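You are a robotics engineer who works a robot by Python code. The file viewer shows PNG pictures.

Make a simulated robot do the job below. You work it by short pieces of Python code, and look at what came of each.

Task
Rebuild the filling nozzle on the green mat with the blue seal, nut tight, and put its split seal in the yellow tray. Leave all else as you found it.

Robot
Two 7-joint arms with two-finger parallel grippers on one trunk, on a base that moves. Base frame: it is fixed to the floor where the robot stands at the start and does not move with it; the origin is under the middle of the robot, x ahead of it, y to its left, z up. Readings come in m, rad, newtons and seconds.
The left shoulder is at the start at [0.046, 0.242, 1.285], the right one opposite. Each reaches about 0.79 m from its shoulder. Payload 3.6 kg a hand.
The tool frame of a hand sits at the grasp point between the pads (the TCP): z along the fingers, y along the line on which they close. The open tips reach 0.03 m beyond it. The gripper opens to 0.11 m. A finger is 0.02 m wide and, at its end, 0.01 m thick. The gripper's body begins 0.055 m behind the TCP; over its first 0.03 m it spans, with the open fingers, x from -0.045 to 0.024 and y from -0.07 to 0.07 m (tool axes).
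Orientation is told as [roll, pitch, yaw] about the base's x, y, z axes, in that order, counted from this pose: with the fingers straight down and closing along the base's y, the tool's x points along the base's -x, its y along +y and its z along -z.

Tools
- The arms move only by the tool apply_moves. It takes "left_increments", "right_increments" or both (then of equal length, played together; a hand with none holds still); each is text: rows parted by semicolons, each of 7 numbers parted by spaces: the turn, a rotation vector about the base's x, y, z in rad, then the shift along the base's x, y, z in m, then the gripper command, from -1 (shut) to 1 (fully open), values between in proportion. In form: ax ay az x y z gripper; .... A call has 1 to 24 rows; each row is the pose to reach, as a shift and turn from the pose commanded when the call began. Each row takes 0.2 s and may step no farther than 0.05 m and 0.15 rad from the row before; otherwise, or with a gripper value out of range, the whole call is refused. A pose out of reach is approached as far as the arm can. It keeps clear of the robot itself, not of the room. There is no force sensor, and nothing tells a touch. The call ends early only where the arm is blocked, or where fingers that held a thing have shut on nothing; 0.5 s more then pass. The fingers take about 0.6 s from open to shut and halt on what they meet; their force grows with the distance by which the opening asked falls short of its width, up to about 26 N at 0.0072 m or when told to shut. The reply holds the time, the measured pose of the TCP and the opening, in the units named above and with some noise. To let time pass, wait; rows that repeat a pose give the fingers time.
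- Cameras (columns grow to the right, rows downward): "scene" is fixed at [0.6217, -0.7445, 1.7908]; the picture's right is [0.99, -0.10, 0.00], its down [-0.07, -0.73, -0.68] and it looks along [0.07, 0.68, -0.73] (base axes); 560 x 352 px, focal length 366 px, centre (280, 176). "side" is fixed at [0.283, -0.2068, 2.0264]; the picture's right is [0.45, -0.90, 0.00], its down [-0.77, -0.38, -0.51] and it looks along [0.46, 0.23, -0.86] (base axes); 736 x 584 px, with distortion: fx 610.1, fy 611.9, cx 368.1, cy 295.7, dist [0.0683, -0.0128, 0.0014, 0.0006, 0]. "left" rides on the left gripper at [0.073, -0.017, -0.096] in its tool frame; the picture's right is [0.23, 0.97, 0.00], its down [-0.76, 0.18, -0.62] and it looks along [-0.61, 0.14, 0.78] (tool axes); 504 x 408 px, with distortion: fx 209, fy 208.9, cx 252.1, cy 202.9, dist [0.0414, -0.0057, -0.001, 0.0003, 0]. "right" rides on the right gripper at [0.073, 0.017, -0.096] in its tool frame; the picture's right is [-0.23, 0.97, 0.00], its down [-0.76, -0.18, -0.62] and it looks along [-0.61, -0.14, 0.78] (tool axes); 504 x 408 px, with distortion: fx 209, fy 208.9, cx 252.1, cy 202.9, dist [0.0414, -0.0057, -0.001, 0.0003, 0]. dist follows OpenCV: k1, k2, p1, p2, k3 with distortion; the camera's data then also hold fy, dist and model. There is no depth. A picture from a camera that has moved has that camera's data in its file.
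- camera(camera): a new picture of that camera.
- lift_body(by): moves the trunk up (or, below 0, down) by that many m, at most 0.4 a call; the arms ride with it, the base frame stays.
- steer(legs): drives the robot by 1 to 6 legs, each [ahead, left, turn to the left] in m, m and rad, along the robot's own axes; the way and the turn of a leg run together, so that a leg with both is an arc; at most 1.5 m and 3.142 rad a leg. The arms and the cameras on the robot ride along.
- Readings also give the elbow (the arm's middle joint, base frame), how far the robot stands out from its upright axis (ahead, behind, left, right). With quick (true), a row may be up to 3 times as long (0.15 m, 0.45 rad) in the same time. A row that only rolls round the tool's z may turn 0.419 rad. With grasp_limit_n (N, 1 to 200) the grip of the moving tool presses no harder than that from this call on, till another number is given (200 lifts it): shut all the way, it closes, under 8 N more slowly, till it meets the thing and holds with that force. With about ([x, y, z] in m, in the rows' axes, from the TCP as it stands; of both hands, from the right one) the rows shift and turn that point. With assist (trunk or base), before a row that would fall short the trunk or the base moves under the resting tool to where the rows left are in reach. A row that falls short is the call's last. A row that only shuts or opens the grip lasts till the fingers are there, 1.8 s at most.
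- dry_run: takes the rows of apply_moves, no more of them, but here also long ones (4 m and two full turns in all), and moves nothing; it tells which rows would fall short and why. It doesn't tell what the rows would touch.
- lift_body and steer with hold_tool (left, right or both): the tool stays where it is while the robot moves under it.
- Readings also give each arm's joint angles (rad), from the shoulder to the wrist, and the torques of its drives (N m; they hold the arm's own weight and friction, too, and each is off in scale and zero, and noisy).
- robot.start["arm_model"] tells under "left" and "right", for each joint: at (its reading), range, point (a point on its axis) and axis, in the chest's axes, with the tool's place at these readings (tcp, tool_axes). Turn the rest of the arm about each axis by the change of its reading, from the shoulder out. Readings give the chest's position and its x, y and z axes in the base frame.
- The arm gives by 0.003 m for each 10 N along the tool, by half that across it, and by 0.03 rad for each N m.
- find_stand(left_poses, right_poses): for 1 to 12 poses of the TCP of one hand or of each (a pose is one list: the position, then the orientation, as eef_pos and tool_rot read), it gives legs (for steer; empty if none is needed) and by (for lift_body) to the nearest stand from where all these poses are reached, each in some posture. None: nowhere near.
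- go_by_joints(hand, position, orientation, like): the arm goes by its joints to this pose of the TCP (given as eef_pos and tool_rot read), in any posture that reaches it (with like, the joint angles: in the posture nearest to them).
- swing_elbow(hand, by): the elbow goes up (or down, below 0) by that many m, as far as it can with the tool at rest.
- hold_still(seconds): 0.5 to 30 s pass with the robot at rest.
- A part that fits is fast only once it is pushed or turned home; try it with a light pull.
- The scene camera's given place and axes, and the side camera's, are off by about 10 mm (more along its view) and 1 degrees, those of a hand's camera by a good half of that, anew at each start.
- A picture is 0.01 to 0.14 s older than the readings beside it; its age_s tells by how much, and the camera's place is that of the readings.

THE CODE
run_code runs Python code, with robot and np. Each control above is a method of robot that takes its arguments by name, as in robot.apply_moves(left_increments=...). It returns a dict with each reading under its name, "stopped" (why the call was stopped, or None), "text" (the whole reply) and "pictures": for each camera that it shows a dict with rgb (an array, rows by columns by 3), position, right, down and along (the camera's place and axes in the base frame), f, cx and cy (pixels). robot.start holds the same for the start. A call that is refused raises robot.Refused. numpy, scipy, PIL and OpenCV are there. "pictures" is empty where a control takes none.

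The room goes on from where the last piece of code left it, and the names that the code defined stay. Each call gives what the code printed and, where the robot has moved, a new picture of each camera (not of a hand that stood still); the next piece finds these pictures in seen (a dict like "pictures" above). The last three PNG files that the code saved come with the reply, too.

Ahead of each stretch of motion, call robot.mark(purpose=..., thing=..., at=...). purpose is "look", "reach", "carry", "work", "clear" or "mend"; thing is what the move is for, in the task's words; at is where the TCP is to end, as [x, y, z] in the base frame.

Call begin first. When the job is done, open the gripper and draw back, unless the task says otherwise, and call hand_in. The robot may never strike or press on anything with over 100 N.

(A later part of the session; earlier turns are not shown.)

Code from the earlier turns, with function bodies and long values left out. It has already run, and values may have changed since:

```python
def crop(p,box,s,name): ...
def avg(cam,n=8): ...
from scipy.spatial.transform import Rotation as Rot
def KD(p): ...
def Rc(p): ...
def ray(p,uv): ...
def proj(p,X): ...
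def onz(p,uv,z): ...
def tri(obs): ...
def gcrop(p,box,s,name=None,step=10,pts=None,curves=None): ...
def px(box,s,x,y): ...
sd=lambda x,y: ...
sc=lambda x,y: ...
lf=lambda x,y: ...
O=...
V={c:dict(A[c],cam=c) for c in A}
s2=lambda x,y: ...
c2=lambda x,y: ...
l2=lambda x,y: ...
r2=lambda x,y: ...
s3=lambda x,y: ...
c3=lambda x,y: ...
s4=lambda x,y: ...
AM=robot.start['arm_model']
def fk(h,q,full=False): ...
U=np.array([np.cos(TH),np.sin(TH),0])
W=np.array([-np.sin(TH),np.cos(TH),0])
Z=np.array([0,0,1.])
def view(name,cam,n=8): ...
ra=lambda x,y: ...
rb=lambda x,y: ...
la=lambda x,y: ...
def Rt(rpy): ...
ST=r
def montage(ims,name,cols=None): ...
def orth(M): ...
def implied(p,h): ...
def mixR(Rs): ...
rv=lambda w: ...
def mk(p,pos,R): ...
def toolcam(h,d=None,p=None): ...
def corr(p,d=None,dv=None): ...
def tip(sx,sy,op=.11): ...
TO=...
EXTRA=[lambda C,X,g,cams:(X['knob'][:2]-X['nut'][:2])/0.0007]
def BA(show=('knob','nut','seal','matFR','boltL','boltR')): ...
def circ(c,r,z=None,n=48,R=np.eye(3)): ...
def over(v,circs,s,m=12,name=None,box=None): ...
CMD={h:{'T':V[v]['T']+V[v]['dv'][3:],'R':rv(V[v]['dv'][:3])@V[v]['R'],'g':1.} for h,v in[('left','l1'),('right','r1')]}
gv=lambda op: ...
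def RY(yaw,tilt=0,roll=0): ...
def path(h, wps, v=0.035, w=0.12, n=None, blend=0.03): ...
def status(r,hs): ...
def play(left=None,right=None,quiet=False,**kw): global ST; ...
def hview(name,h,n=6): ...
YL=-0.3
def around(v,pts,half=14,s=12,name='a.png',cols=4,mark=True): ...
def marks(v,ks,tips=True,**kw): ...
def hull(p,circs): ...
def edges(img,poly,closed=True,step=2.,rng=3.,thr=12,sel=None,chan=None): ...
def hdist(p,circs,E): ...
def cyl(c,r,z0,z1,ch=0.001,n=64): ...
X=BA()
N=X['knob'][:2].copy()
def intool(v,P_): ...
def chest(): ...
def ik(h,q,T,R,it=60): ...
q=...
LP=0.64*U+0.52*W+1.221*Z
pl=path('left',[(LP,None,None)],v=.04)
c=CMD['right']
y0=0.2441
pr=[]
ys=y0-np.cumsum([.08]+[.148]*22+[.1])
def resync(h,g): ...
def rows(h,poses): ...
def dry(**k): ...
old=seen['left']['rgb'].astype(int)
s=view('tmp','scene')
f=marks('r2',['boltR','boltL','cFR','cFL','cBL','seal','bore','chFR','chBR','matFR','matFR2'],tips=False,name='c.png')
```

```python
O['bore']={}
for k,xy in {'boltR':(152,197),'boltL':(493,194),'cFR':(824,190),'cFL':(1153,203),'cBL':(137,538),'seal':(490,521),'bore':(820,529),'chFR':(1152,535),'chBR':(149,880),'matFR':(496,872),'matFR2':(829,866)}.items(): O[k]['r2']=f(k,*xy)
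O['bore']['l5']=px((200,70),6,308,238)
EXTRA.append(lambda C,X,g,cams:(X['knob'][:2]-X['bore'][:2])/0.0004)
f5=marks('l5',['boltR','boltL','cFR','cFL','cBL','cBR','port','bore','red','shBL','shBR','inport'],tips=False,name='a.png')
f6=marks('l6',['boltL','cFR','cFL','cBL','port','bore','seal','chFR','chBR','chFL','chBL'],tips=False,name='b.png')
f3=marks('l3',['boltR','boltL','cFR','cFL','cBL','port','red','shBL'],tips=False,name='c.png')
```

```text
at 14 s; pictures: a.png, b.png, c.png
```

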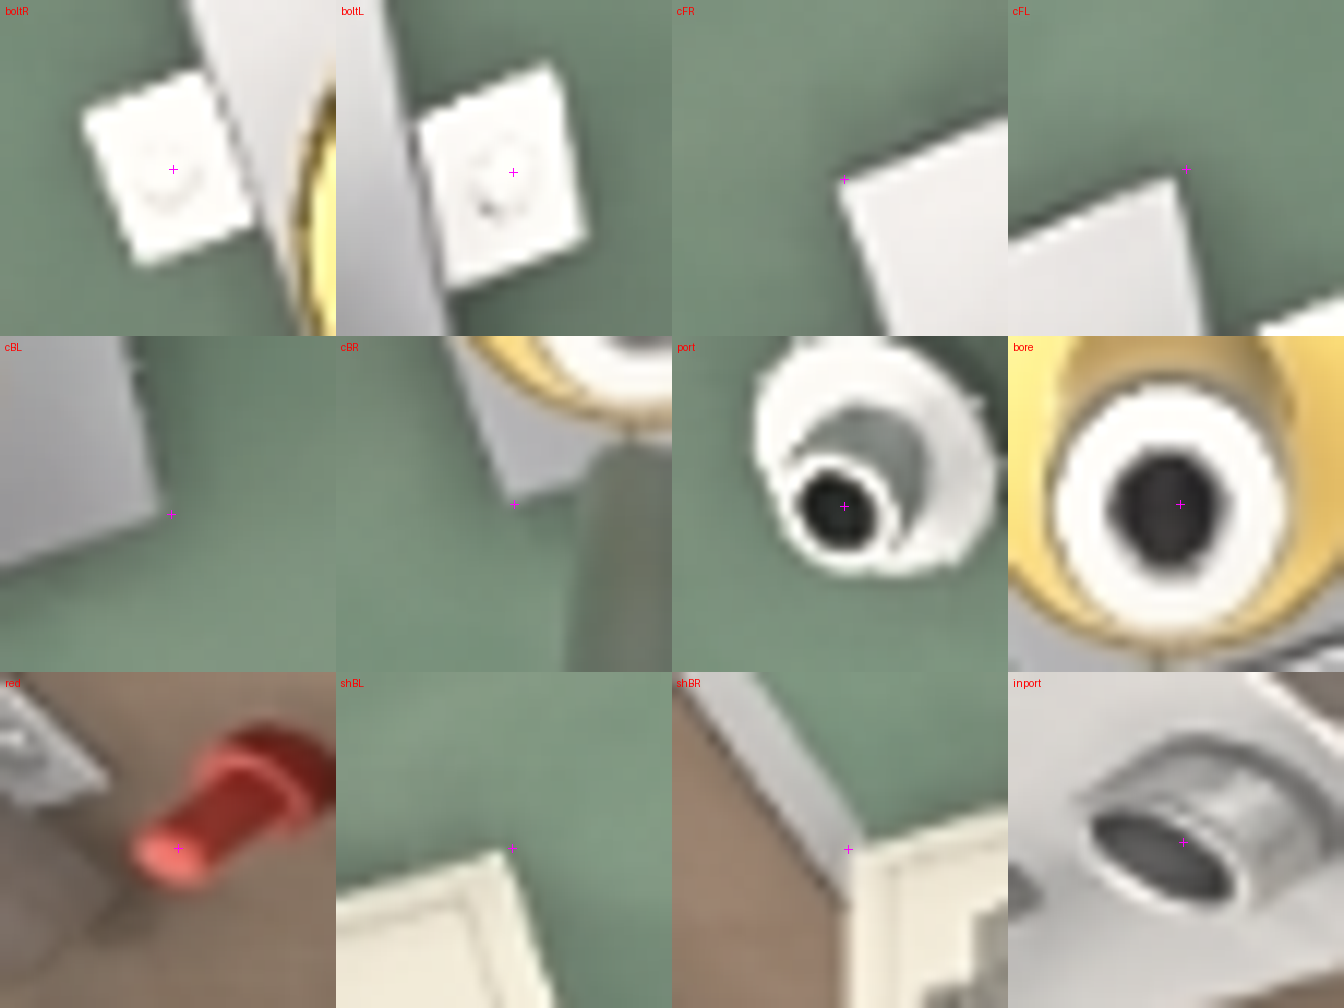

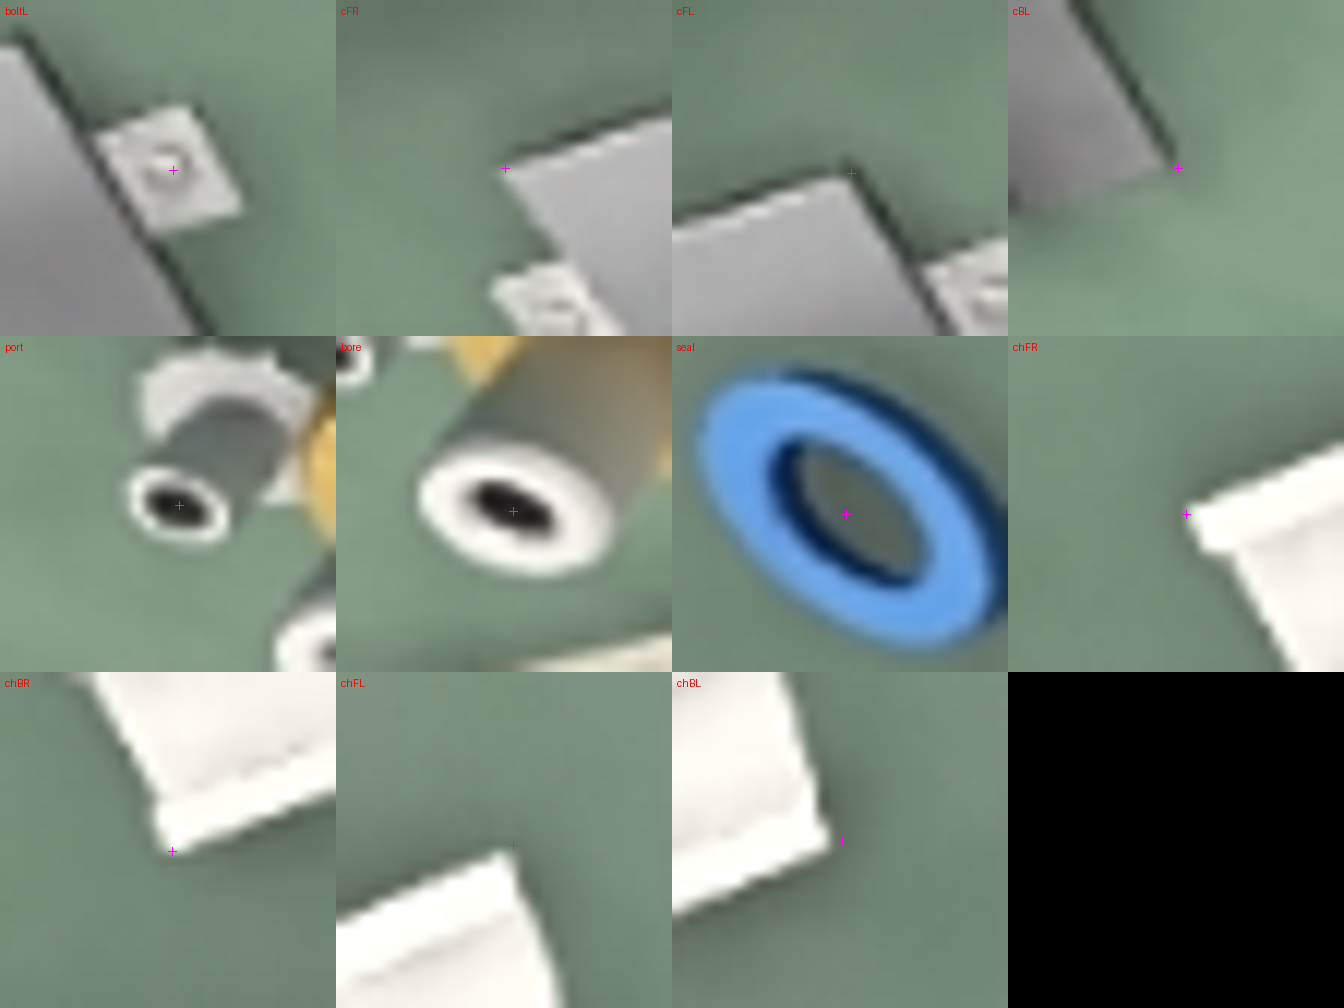

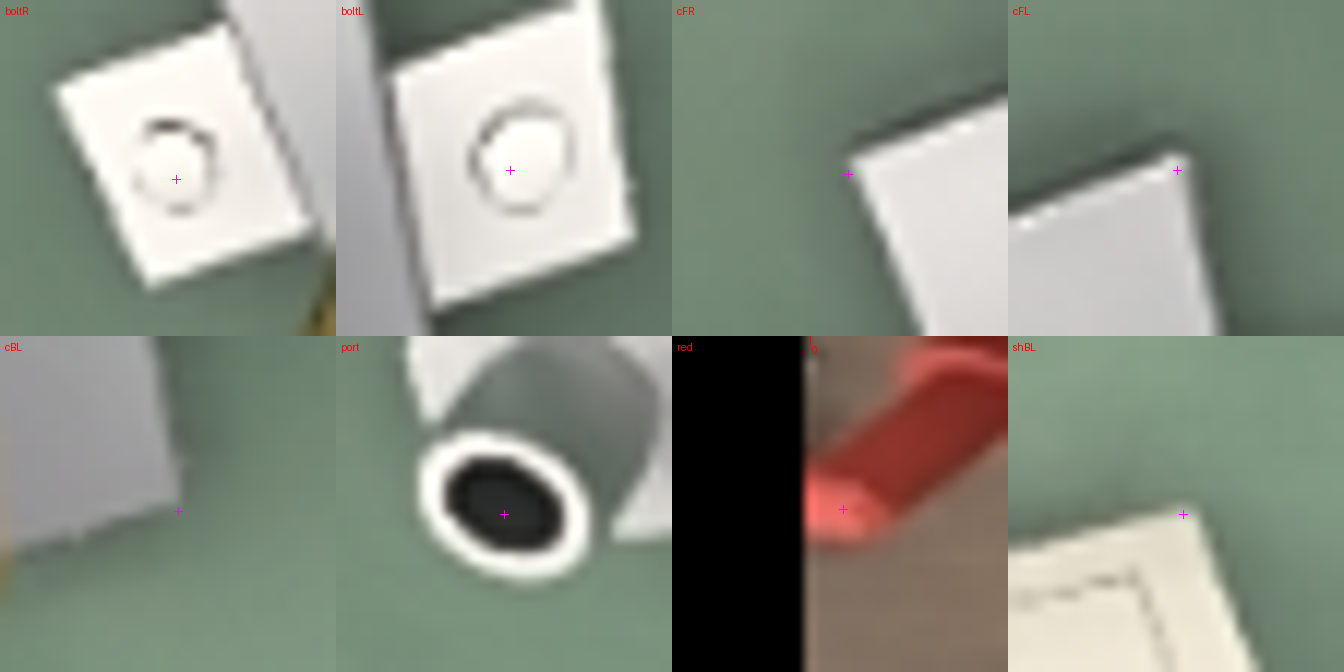

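```python
def add(v,f,d):
    for k,xy in d.items(): O.setdefault(k,{})[v]=f(k,*xy)
add('l5',f5,{'boltR':(168,172),'boltL':(502,181),'cFR':(837,184),'cFL':(1174,175),'cBL':(162,517),'cBR':(510,505),'port':(838,511),'bore':(1170,509),'red':(171,855),'shBL':(504,849),'shBR':(846,850),'inport':(1163,857)})
add('l6',f6,{'boltL':(166,172),'cFR':(500,169),'cFL':(844,173),'cBL':(1168,171),'port':(178,506),'bore':(515,509),'seal':(846,511),'chFR':(1185,511),'chBR':(168,857),'chFL':(509,849),'chBL':(834,846)})
add('l3',f3,{'boltR':(176,166),'boltL':(523,158),'cFR':(848,158),'cFL':(1186,152),'cBL':(184,501),'port':(505,504),'shBL':(1194,505)})
X=BA(('knob','nut','bore','seal','matFR','boltL','boltR'))
print((X['boltL']+X['boltR'])/2)
```

```text
scene [-0.0135 -0.0026  0.0008  0.0048  0.0068 -0.0065] +- [0.0026 0.0025 0.0024 0.0033 0.0036 0.0033] 
side [-0.0038  0.0015  0.0087  0.0006 -0.0001  0.0048] +- [0.0026 0.0023 0.0012 0.0029 0.0033 0.0027] 
left [-0.0058 -0.0003 -0.004   0.0024  0.0002 -0.0048] +- [0.0015 0.0011 0.0009 0.0002 0.0014 0.0019] [0.3 0.4 0.4 0.2 0.2 0.  0.2 0.4 0.4 0.1 0.2]
right [ 0.0066  0.0081 -0.007  -0.0062 -0.      0.0097] +- [0.0014 0.001  0.001  0.0001 0.0014 0.0018] [0.2 0.1 0.1 0.3 0.3 0.2 0.7]
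{'wx': (0.0098, 0.0001), 'dg': (0.0009, 0.0003), 'zt': (0.0288, 0.0022), 's1x': (0.0234, 0.0005), 's1y': (0.0251, 0.0003), 's1z': (-0.0659, 0.0022), 's2y': (0.0458, 0.0005), 'kr': (0.0167, 0.0001), 'kh': (0.0186, 0.0007)}
left [-0.0006 -0.0005  0.0003  0.0002 -0.0001  0.0001]
right [ 0.0006 -0.0004  0.0004 -0.0001  0.0004  0.0015]
r1 [-0.0006 -0.0001 -0.0002 -0.0002  0.0001 -0.0001]
l1 [ 0.0001 -0.0004  0.      0.0004  0.0003  0.0003]
l2 [-0.0001  0.0005 -0.0001 -0.0008 -0.0013 -0.0003]
l3 [-0.0003 -0.0002  0.0001  0.0005 -0.0011 -0.0003]
l5 [ 0.0008  0.0005 -0.0001 -0.0005  0.0006 -0.0004]
r2 [ 0.0005 -0.0003 -0.      0.0005  0.0006 -0.0009]
l6 [-0.0001  0.0001  0.0003 -0.0001  0.      0.0004]
boltR [0.6805 0.3529 0.8685] [0.0007 0.0005 0.0025] {'left': 0.3, 'r1': 0.3, 'l1': 0.6, 'l2': 0.2, 'l3': 0.2, 'l5': 0.3, 'r2': 0.2, 'scene': 0.2, 'side': 0.3}
boltL [0.6503 0.4729 0.8685] [0.0007 0.0005 0.0025] {'left': 0.2, 'r1': 0.4, 'l1': 0.3, 'l2': 0.2, 'l3': 0.3, 'l5': 0.4, 'r2': 0.3, 'l6': 0.3, 'scene': 1.1, 'side': 0.3}
knob [0.6657 0.4132 1.055 ] [0.0006 0.0004 0.0024] {'r1': 0.1, 'scene': 0.1, 'side': 0.4}
nut [0.6657 0.4132 0.9968] [0.0008 0.0006 0.0026] {'r1': 0.2, 'scene': 0.4, 'side': 0.0}
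seal [0.5008 0.2707 0.8717] [0.0006 0.0006 0.0025] {'left': 0.1, 'r1': 0.2, 'r2': 0.2, 'l6': 0.3, 'scene': 0.3, 'side': 0.1}
matFR [0.4812 0.0669 0.8619] [0.0007 0.0007 0.0024] {'left': 0.4, 'right': 0.5, 'r1': 0.8, 'r2': 0.4, 'scene': 0.8, 'side': 0.6}
bore [0.6658 0.4134 1.0363] [0.0007 0.0004 0.0025] {'l5': 0.2, 'r2': 0.3, 'l6': 0.3}
[0.6654 0.4129 0.8685]
at 14 s; pictures: none, as the robot has not moved
```

```python
N=X['knob'][:2].copy()
c=CMD['right'];ys=-1.133-np.cumsum([.08]+[.147]*22+[.1]);pr=[]
for i,y in enumerate(ys):
    s=(i+1)/24; s=s*s*(3-2*s)
    pr.append((c['T']+(np.r_[N,1.08]-c['T'])*np.array([s,s,s**2]),RY(y),gv(.098-.02*s)))
ok=dry(right=pr)
dry(right=pr[5::6]+[(np.r_[N,1.003],RY(y),0) for y in(-4.8,-4.9,-5.0,-5.1,-5.2,-5.3,-5.4,-5.6)])
dry(right=pr[5::6]+[(np.r_[N,1.003],RY(y),0) for y in(-4.9,-4,-3,-2,-1,0,.5,.7,.9,1.1)])
if ok:
    robot.mark(purpose='reach',thing='nut',at=[float(N[0]),float(N[1]),1.003])
    play(right=pr);YR=ys[-1];print(YR)
    hview('r3','right')
    f=marks('r3',['port','boltR','boltL','cFR','cFL','cBL','cBR','seal','bore','chFR','chBR','shBL'])
```

```text
every row is in reach
every row is in reach
right hand would fall short: row 13, 14 (row 13: joint 7 at its end (1 is at the shoulder); short by 0.001 m and 0.105 rad; another posture of the arm reaches the last pose; with assist the robot looks for a place from which the rows are in reach)
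right t 19.6 cmd [0.6657 0.4132 1.08  ] dT mm [ 1.2  0.1 -0.4] dR [ 0.001  0.    -0.002] rot [0.0, -0.001, 1.734] op 0.0779 
  q [1.503, -0.016, -1.386, 1.115, -2.477, 2.063, 2.065] tau [17.82, 0.47, 5.84, 1.1, 0.09, 0.06, -0.14] chest [0.2072, 0.2619, 1.2866]
-4.546999999999999
r3 implied-cmd [ 0.8 -0.1  1.1] [-0.0001  0.0028 -0.003 ]
at 20 s; pictures: scene, right, side, a.png
```

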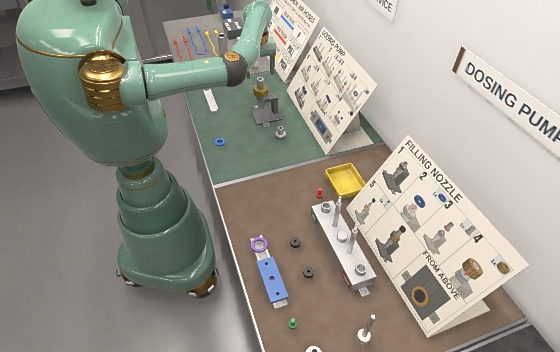

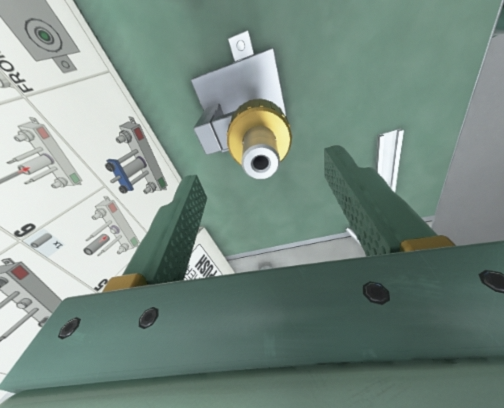

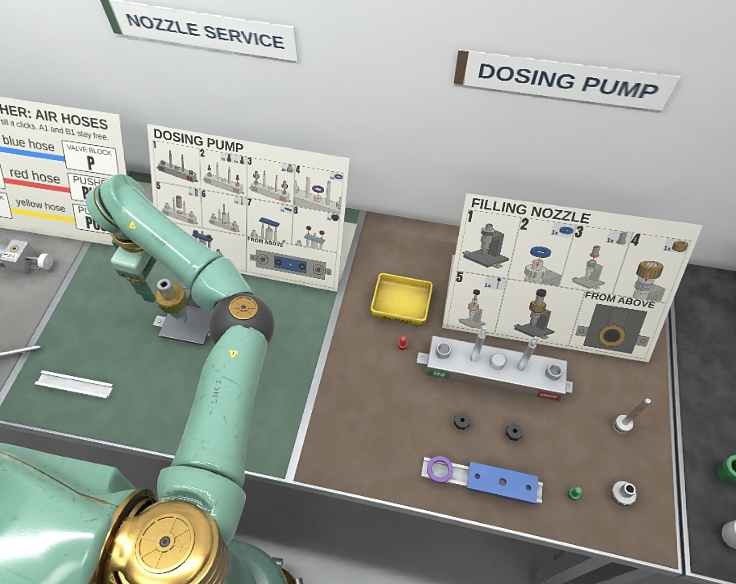

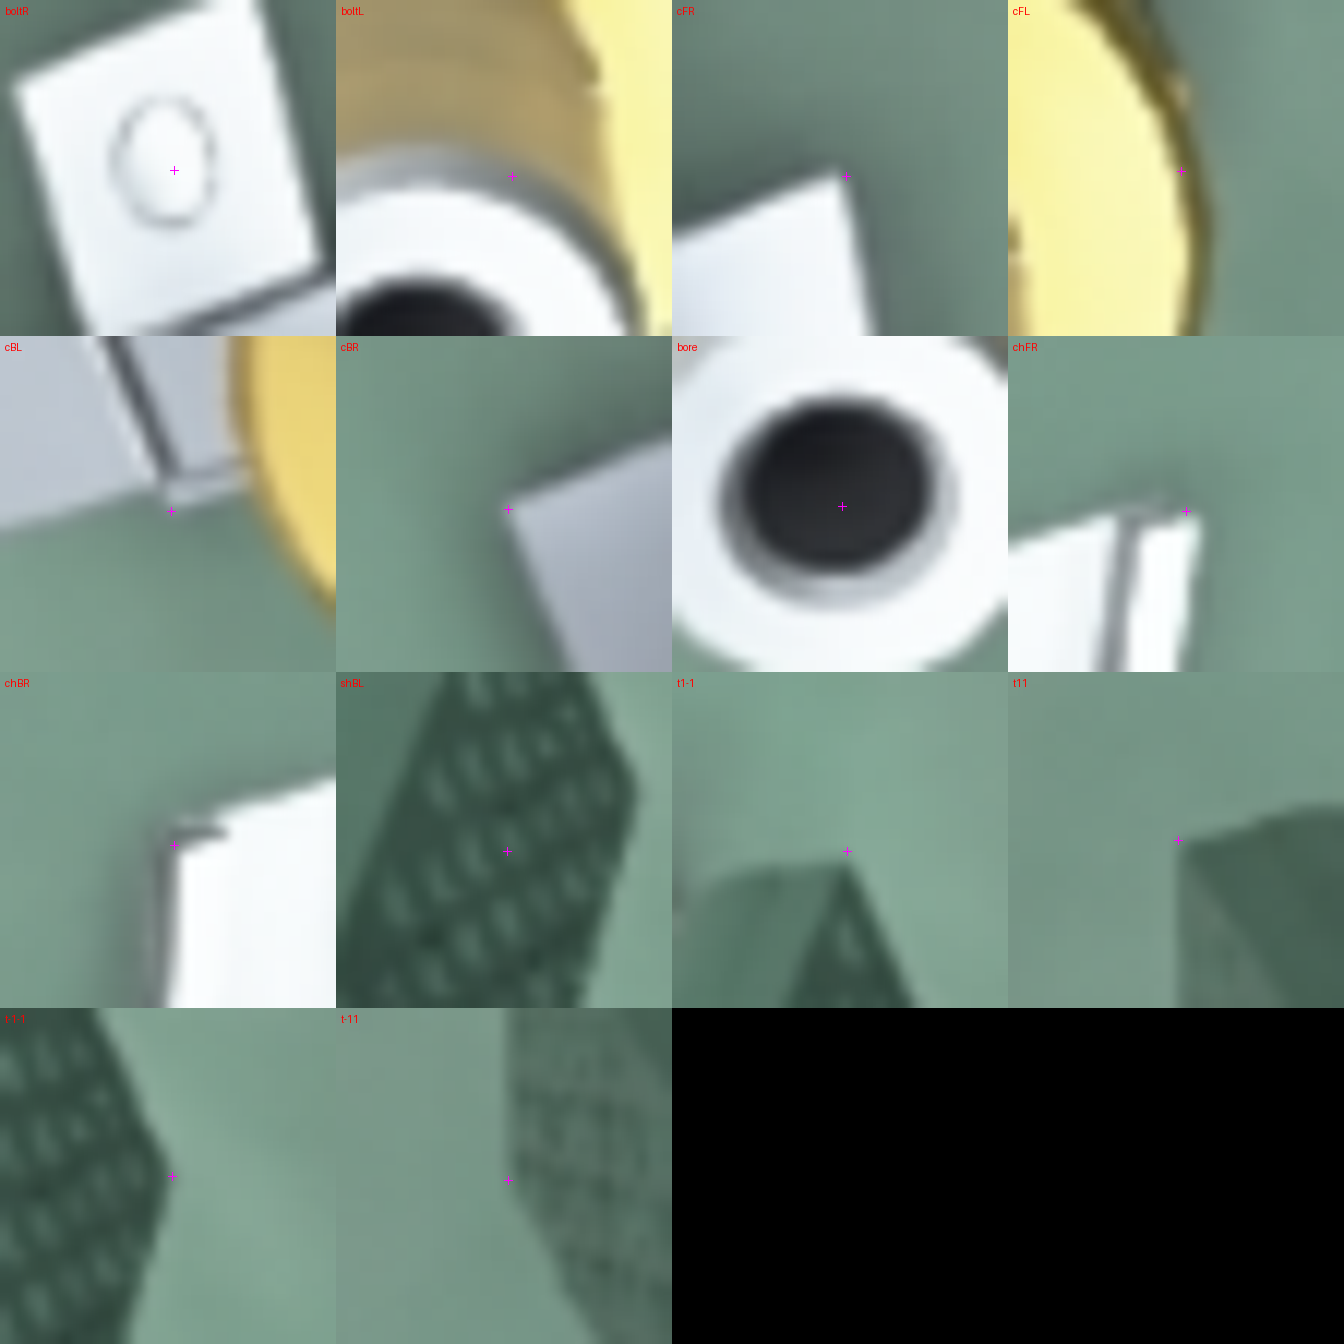

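```python
add('r3',f,{'boltR':(165,163),'cFR':(841,168),'cBR':(504,506),'bore':(838,501),'chFR':(1201,514),'chBR':(178,849)})
for k,(sx,sy),xy in [('t1-1',(1,-1),(849,857)),('t11',(1,1),(1178,846)),('t-1-1',(-1,-1),(174,1176)),('t-11',(-1,1),(508,1186))]: TO.append(('right',tip(sx,sy,.078),f(k,*xy)))
X=BA(('knob','nut','bore','seal','matFR'))
b=intool('r3',X['bore']);print(b,V['r3']['T']+V['r3']['dv'][3:]-CMD['right']['T'])
```

```text
scene [-0.0137 -0.0028  0.0013  0.0053  0.0069 -0.0069] +- [0.0026 0.0025 0.0024 0.0032 0.0036 0.0032] 
side [-0.0043  0.0016  0.009   0.0008 -0.0006  0.0048] +- [0.0025 0.0022 0.0012 0.0028 0.0032 0.0026] 
left [-0.0058 -0.0005 -0.004   0.0024  0.0002 -0.0043] +- [0.0012 0.001  0.0009 0.0002 0.0014 0.0018] [0.4 0.4 0.5 0.2 0.2 0.  0.3 0.4 0.3 0.1 0.2]
right [ 0.0071  0.0078 -0.007  -0.0061 -0.      0.0101] +- [0.0012 0.0009 0.0009 0.0001 0.0014 0.0018] [0.1 0.  0.2 0.4 0.2 0.2 0.7 0.3 0.3 0.2 0.4]
{'wx': (0.0098, 0.0001), 'dg': (0.0007, 0.0002), 'zt': (0.0287, 0.0022), 's1x': (0.0234, 0.0004), 's1y': (0.025, 0.0002), 's1z': (-0.0656, 0.0022), 's2y': (0.0457, 0.0004), 'kr': (0.0167, 0.0001), 'kh': (0.0186, 0.0007)}
left [-0.0006 -0.0005  0.0002  0.0002 -0.0002  0.0002]
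right [ 0.0007 -0.0004  0.0004 -0.0001  0.0004  0.0018]
r1 [-0.0005 -0.0002 -0.0003 -0.0001  0.0001  0.0001]
l1 [ 0.     -0.0003  0.0001  0.0003  0.0002  0.0003]
l2 [-0.0001  0.0005 -0.0001 -0.0007 -0.0013 -0.0002]
l3 [-0.0003 -0.0002  0.0001  0.0005 -0.0011 -0.0002]
l5 [ 0.0008  0.0005 -0.0001 -0.0005  0.0005 -0.0004]
r2 [ 0.0005 -0.0004 -0.      0.0006  0.0006 -0.0007]
l6 [-0.0001  0.0001  0.0003 -0.0002 -0.      0.0004]
r3 [-0.     -0.0001 -0.     -0.0001  0.0003 -0.0006]
knob [0.6659 0.4131 1.0547] [0.0005 0.0004 0.0023] {'r1': 0.1, 'scene': 0.2, 'side': 0.4}
nut [0.666  0.4131 0.9965] [0.0007 0.0006 0.0025] {'r1': 0.2, 'scene': 0.4, 'side': 0.0}
seal [0.5009 0.2707 0.8715] [0.0005 0.0005 0.0024] {'left': 0.1, 'r1': 0.2, 'r2': 0.2, 'l6': 0.3, 'scene': 0.3, 'side': 0.1}
matFR [0.4813 0.0668 0.8616] [0.0006 0.0007 0.0024] {'left': 0.4, 'right': 0.5, 'r1': 0.8, 'r2': 0.4, 'scene': 0.8, 'side': 0.5}
bore [0.666  0.4133 1.0358] [0.0004 0.0004 0.0023] {'l5': 0.2, 'r2': 0.4, 'l6': 0.3, 'r3': 0.1}
[0.0002 0.0006 0.044 ] [ 0.001   0.0002 -0.0002]
at 20 s; pictures: none, as the robot has not moved
```

```python
N=np.array([.666,.4132]);NR=np.array([.6652,.4131]);ZN=1.002;Y0=-5.55
pr=path('right',[(np.r_[NR,ZN],RY(Y0),gv(.07))],w=.14)
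assert dry(right=pr)
play(right=pr+[(np.r_[NR,ZN],RY(Y0),-1)])
hview('r4','right');V['l6a']=dict(V['l6'],rgb=avg('left')['rgb'])
robot.mark(purpose='work',thing='nut',at=[float(NR[0]),float(NR[1]),ZN+.004])
an=np.cumsum([.06,.12,.2,.3,.36,.36,.36,.36,.36,.36,.3])
play(right=[(np.r_[NR,ZN],RY(Y0+a),-1) for a in an]);YR=Y0+an[-1]
hview('r5','right');V['l6b']=dict(V['l6'],rgb=avg('left')['rgb'])
montage([gcrop(V['r4'],(180,110,350,280),4),gcrop(V['r5'],(180,110,350,280),4),gcrop(V['l6a'],(95,150,180,235),8),gcrop(V['l6b'],(95,150,180,235),8)],'a.png',2)
```

```text
every row is in reach
right t 22.7 cmd [0.6652 0.4131 1.002 ] dT mm [ 1.  -0.5 -0.9] dR [ 0.001  0.002 -0.004] rot [0.002, 0.001, 0.729] op 0.0536 
  q [1.274, -0.049, -1.264, 1.065, -2.733, 2.037, 3.011] tau [16.96, -2.02, 5.35, 3.54, 0.37, 0.16, -0.07] chest [0.2076, 0.2616, 1.2866]
r4 implied-cmd [ 0.5  0.1 -0.3] [-0.0012  0.001  -0.0035]
right t 25.6 cmd [0.6652 0.4131 1.002 ] dT mm [-0.2 -0.3  0.7] dR [0.001 0.002 0.005] rot [-0.002, -0.001, -2.405] op 0.0536 
  q [1.539, -0.031, -1.73, 1.061, -2.087, 1.66, 0.112] tau [17.23, -0.55, 6.42, 0.36, -0.04, -0.78, -0.09] chest [0.2069, 0.2617, 1.2853]
r5 implied-cmd [-0.4 -0.5  2.1] [-0.0025  0.0031  0.0033]
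at 26 s; pictures: scene, right, side, a.png
```

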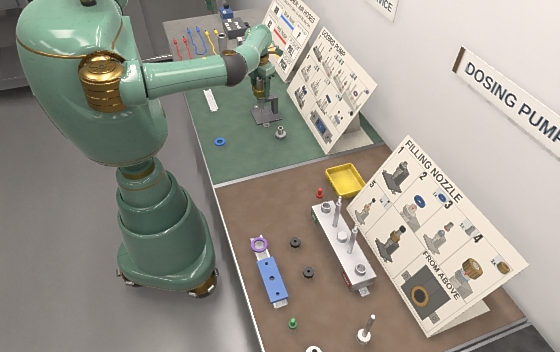

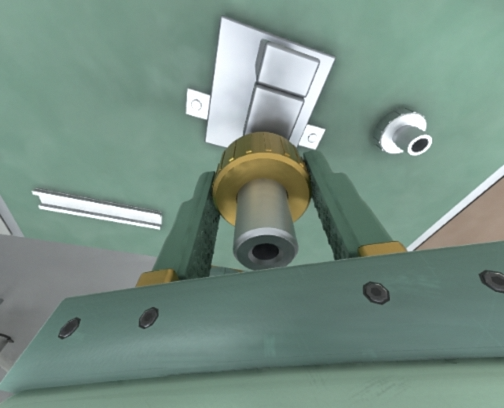

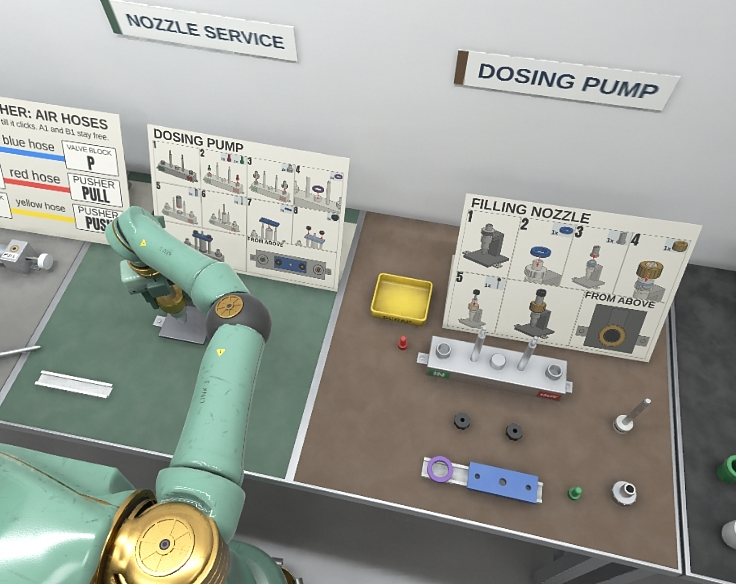

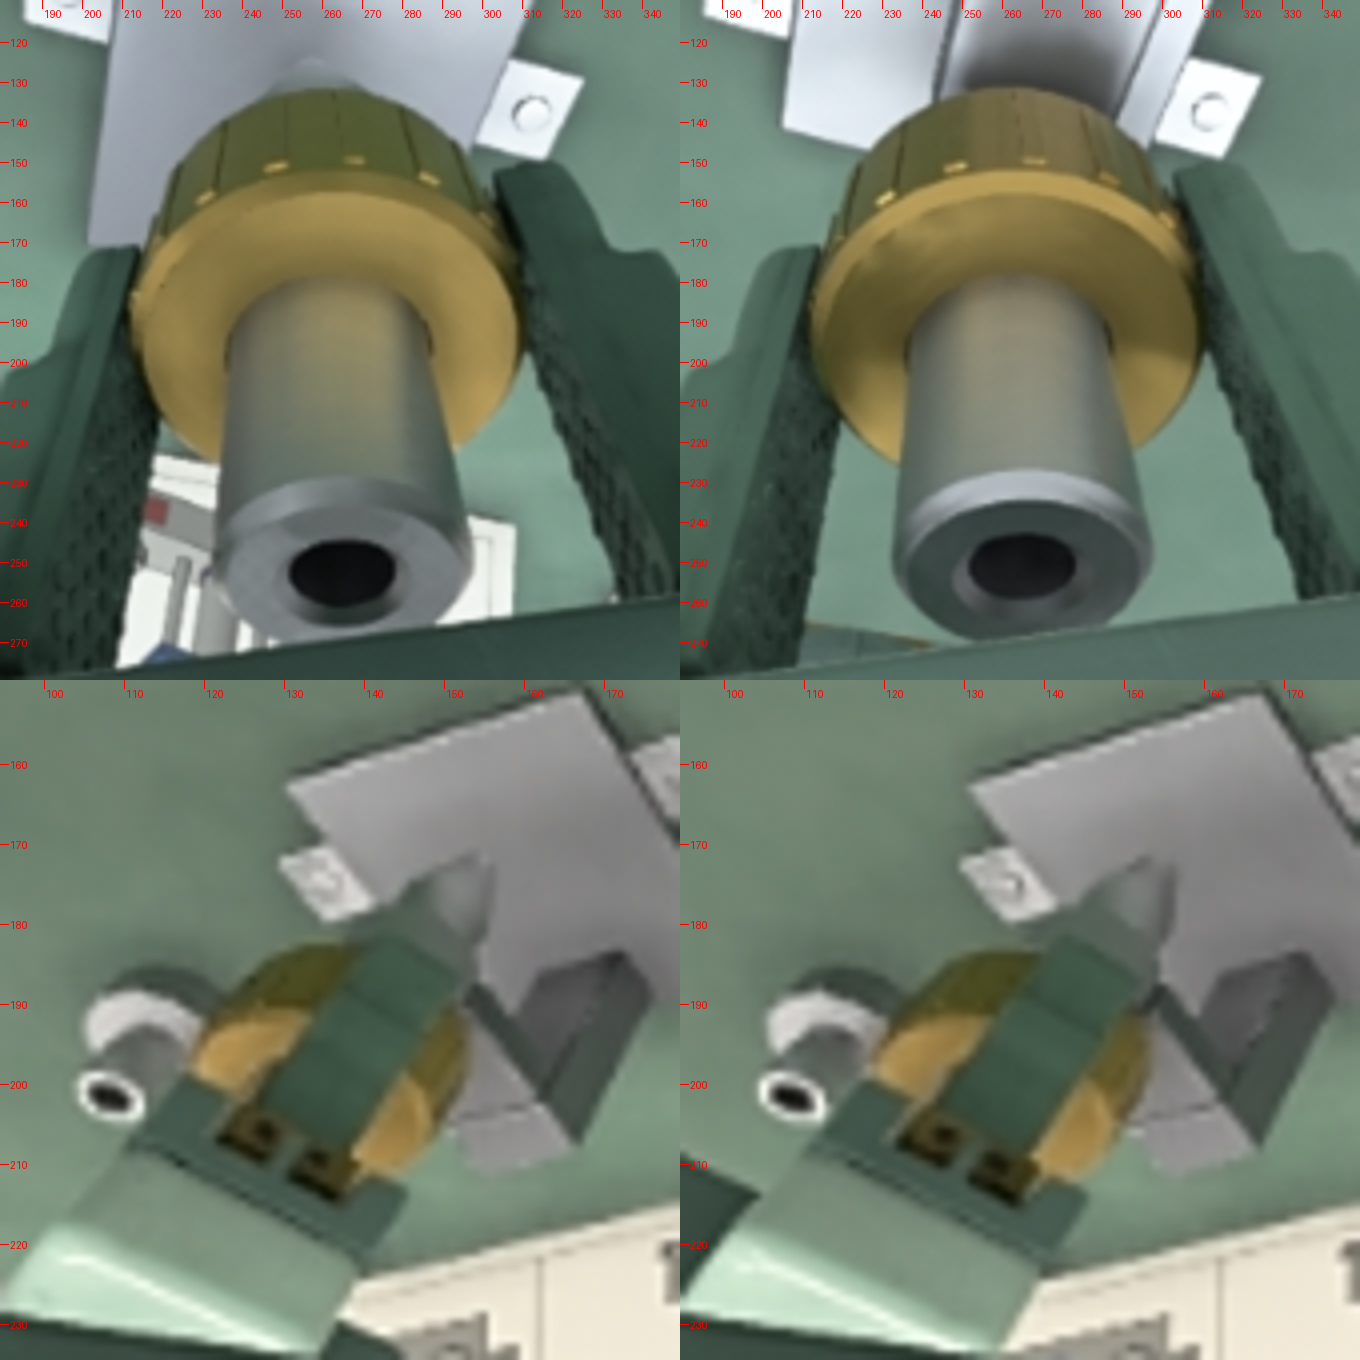

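```python
an=np.cumsum([.15,.3,.36,.36,.36,.36,.36,.36,.32,.19])
pr=[(np.r_[NR,ZN+.001+.004*a/an[-1]],RY(YR+a),-1) for a in an]
assert dry(right=pr)
play(right=pr);YR+=an[-1]
hview('r6','right');V['l6c']=dict(V['l6'],rgb=avg('left')['rgb'])
montage([gcrop(V['r4'],(180,110,350,280),4),gcrop(V['r6'],(180,110,350,280),4),gcrop(V['l6a'],(95,150,180,235),8),gcrop(V['l6c'],(95,150,180,235),8)],'a.png',2)
```

```text
every row is in reach
right t 27.9 cmd [0.6652 0.4131 1.007 ] dT mm [ 0.9  0.8 -3.6] dR [-0.001  0.001  0.003] rot [0.0, 0.001, 0.713] op 0.0536 
  q [1.665, -0.058, -1.946, 1.077, -1.798, 1.487, -2.943] tau [21.01, 0.44, 8.55, -1.79, 0.18, -0.08, -0.1] chest [0.2087, 0.2628, 1.2847]
r6 implied-cmd [-0.1 -1.5 -2.9] [0.0003 0.002  0.0027]
at 28 s; pictures: scene, right, side, a.png
```

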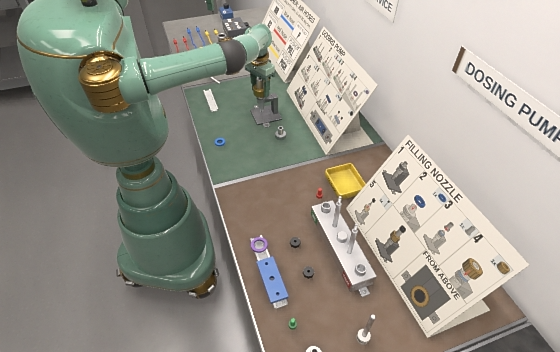

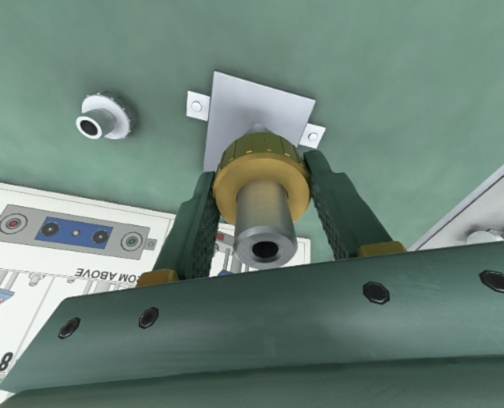

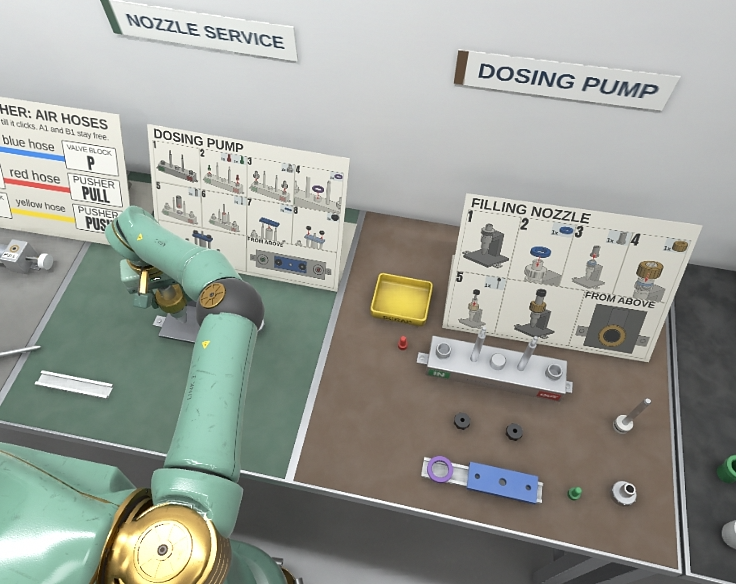

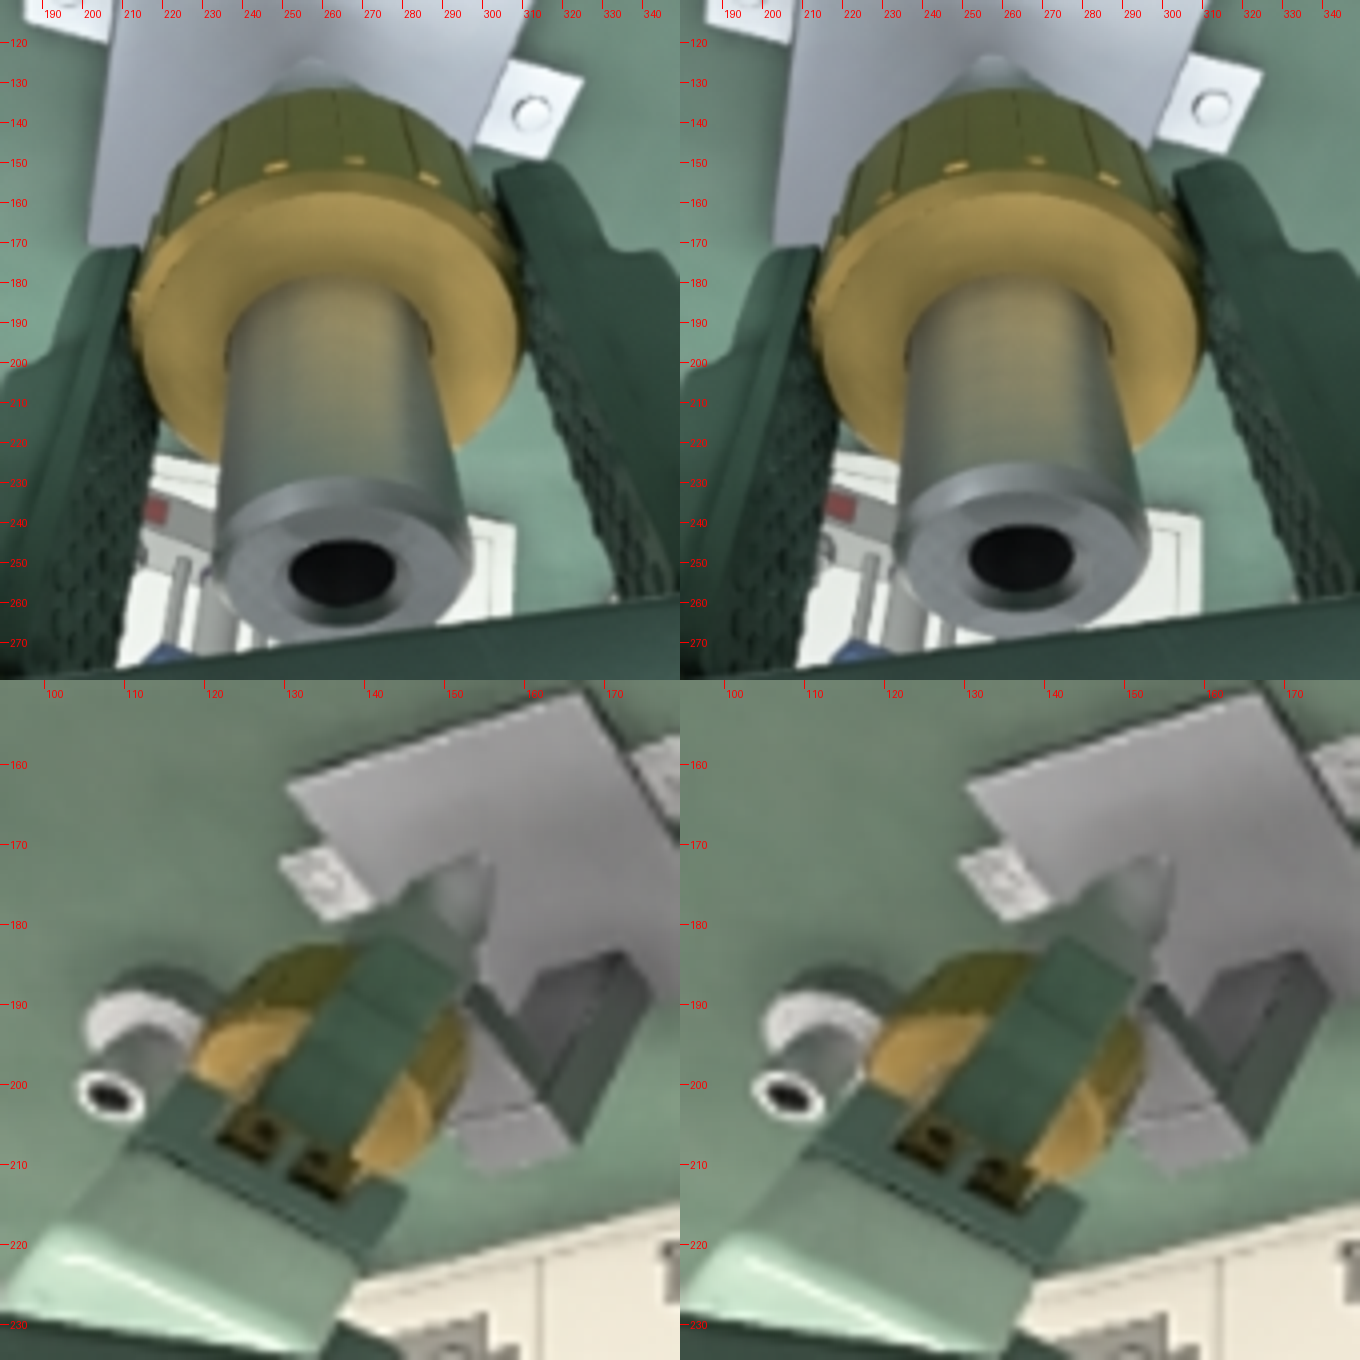

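```python
def ramp(total,vmax=.39,a0=.18):
    n=int(np.ceil(abs(total)/vmax+1.0)); w=np.ones(n); w[0]=w[-1]=.5
    return np.cumsum(w)/w.sum()*total
def rewind(y1,z):
    global YR
    T=np.r_[NR,z];g=gv(.066)
    pr=[(T,RY(YR),g)]+[(T,RY(YR+a),g) for a in ramp(y1-YR)]+[(T,RY(y1),-1)]
    assert dry(right=pr); play(right=pr); YR=y1
def turn(by,z0,z1,vmax=.37):
    global YR
    pr=[(np.r_[NR,z0+(z1-z0)*a/by],RY(YR+a),-1) for a in ramp(by,vmax)]
    assert dry(right=pr); play(right=pr); YR+=by
rewind(-5.45,1.0045)
hview('r7','right')
turn(3.6,1.005,1.0095)
hview('r8','right');V['l6d']=dict(V['l6'],rgb=avg('left')['rgb'])
montage([gcrop(V['r7'],(180,110,350,280),4),gcrop(V['r8'],(180,110,350,280),4),gcrop(V['l6c'],(95,150,180,235),8),gcrop(V['l6d'],(95,150,180,235),8)],'a.png',2)
```

```text
every row is in reach
right t 33.0 cmd [0.6652 0.4131 1.0045] dT mm [ 1.2  0.6 -0.4] dR [-0.002  0.004 -0.003] rot [0.002, 0.004, 0.83] op 0.0535 
  q [1.34, -0.035, -1.367, 1.066, -2.58, 1.962, 2.976] tau [16.91, -1.74, 6.3, 2.89, 0.51, -0.03, -0.19] chest [0.2082, 0.2626, 1.2851]
r7 implied-cmd [0.2 0.7 0.8] [-0.0016  0.0051 -0.0023]
every row is in reach
right t 35.6 cmd [0.6652 0.4131 1.0095] dT mm [ 0.6 -0.4 -2.6] dR [-0.002 -0.002  0.003] rot [0.002, -0.001, -1.847] op 0.0535 
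  q [1.573, -0.028, -1.77, 1.08, -2.032, 1.63, -0.424] tau [22.63, -0.42, 9.01, -0.73, -0.09, -0.8, -0.18] chest [0.2083, 0.2623, 1.2844]
r8 implied-cmd [-0.7 -1.6 -4.3] [-0.001  -0.0016  0.0014]
at 36 s; pictures: scene, right, side, a.png
```

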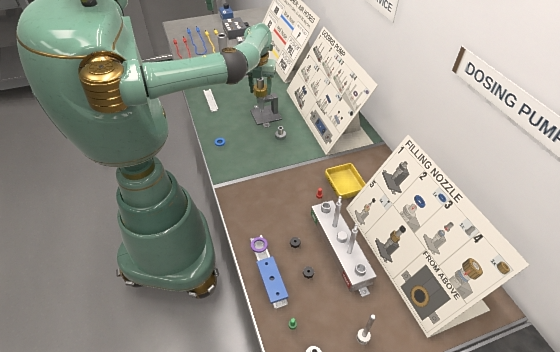

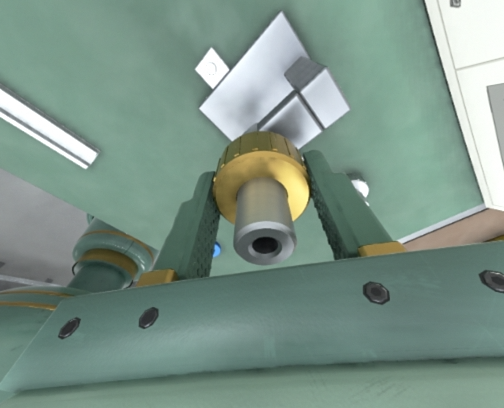

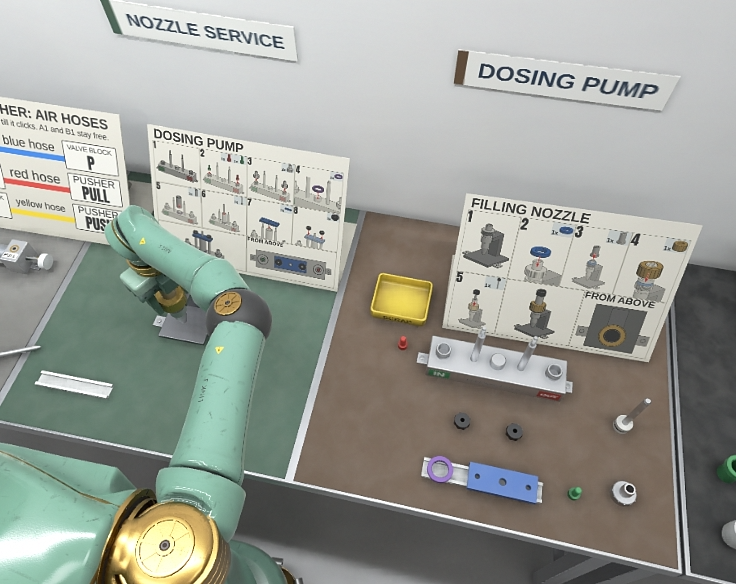

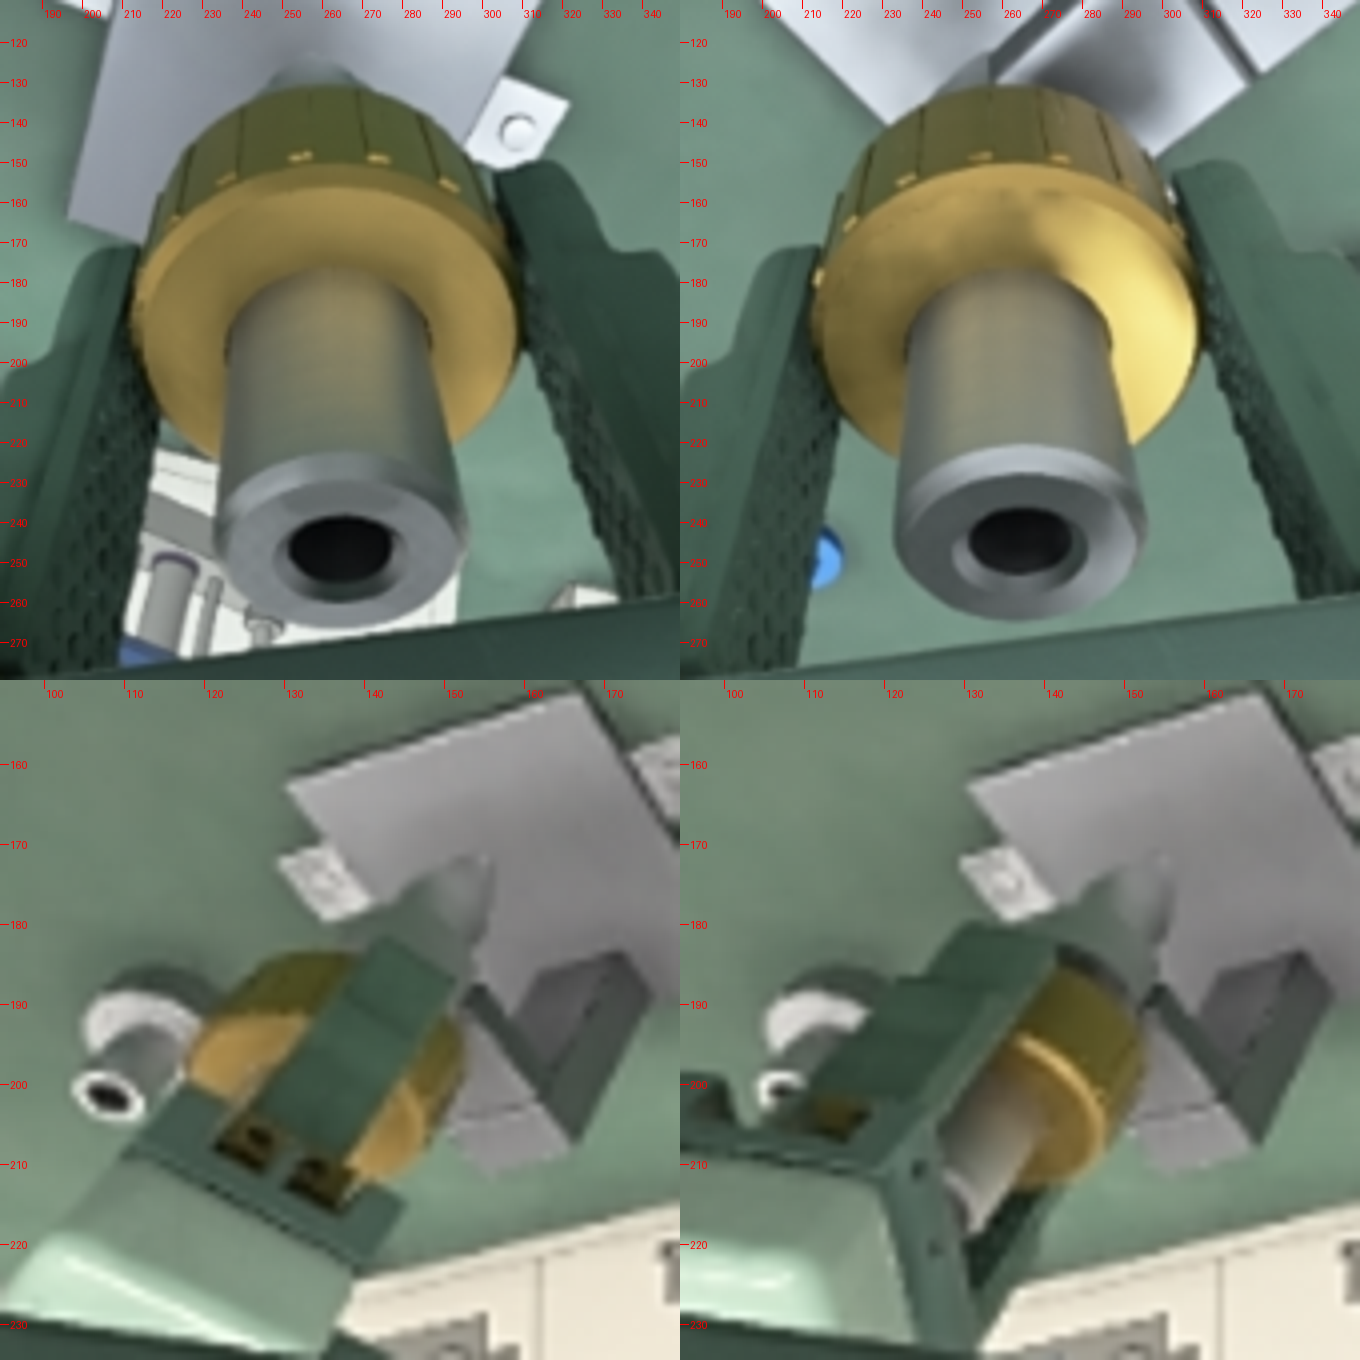

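```python
turn(.75-YR,1.0095,1.0105)
hview('r9','right');V['l6e']=dict(V['l6'],rgb=avg('left')['rgb'])
montage([gcrop(V['r8'],(180,110,350,280),4),gcrop(V['r9'],(180,110,350,280),4),gcrop(V['l6c'],(95,150,180,235),8),gcrop(V['l6e'],(95,150,180,235),8)],'a.png',2)
```

```text
every row is in reach
right t 37.8 cmd [0.6652 0.4131 1.0105] dT mm [ 0.7  0.2 -3. ] dR [0.002 0.003 0.002] rot [0.003, 0.001, 0.752] op 0.0535 
  q [1.677, -0.059, -1.953, 1.079, -1.782, 1.484, -2.983] tau [22.1, 0.47, 8.53, -2.53, 0.3, 0.05, -0.14] chest [0.2088, 0.2628, 1.2844]
r9 implied-cmd [-0.  -0.6 -3. ] [0.0001 0.0022 0.0008]
at 38 s; pictures: scene, right, side, a.png
```

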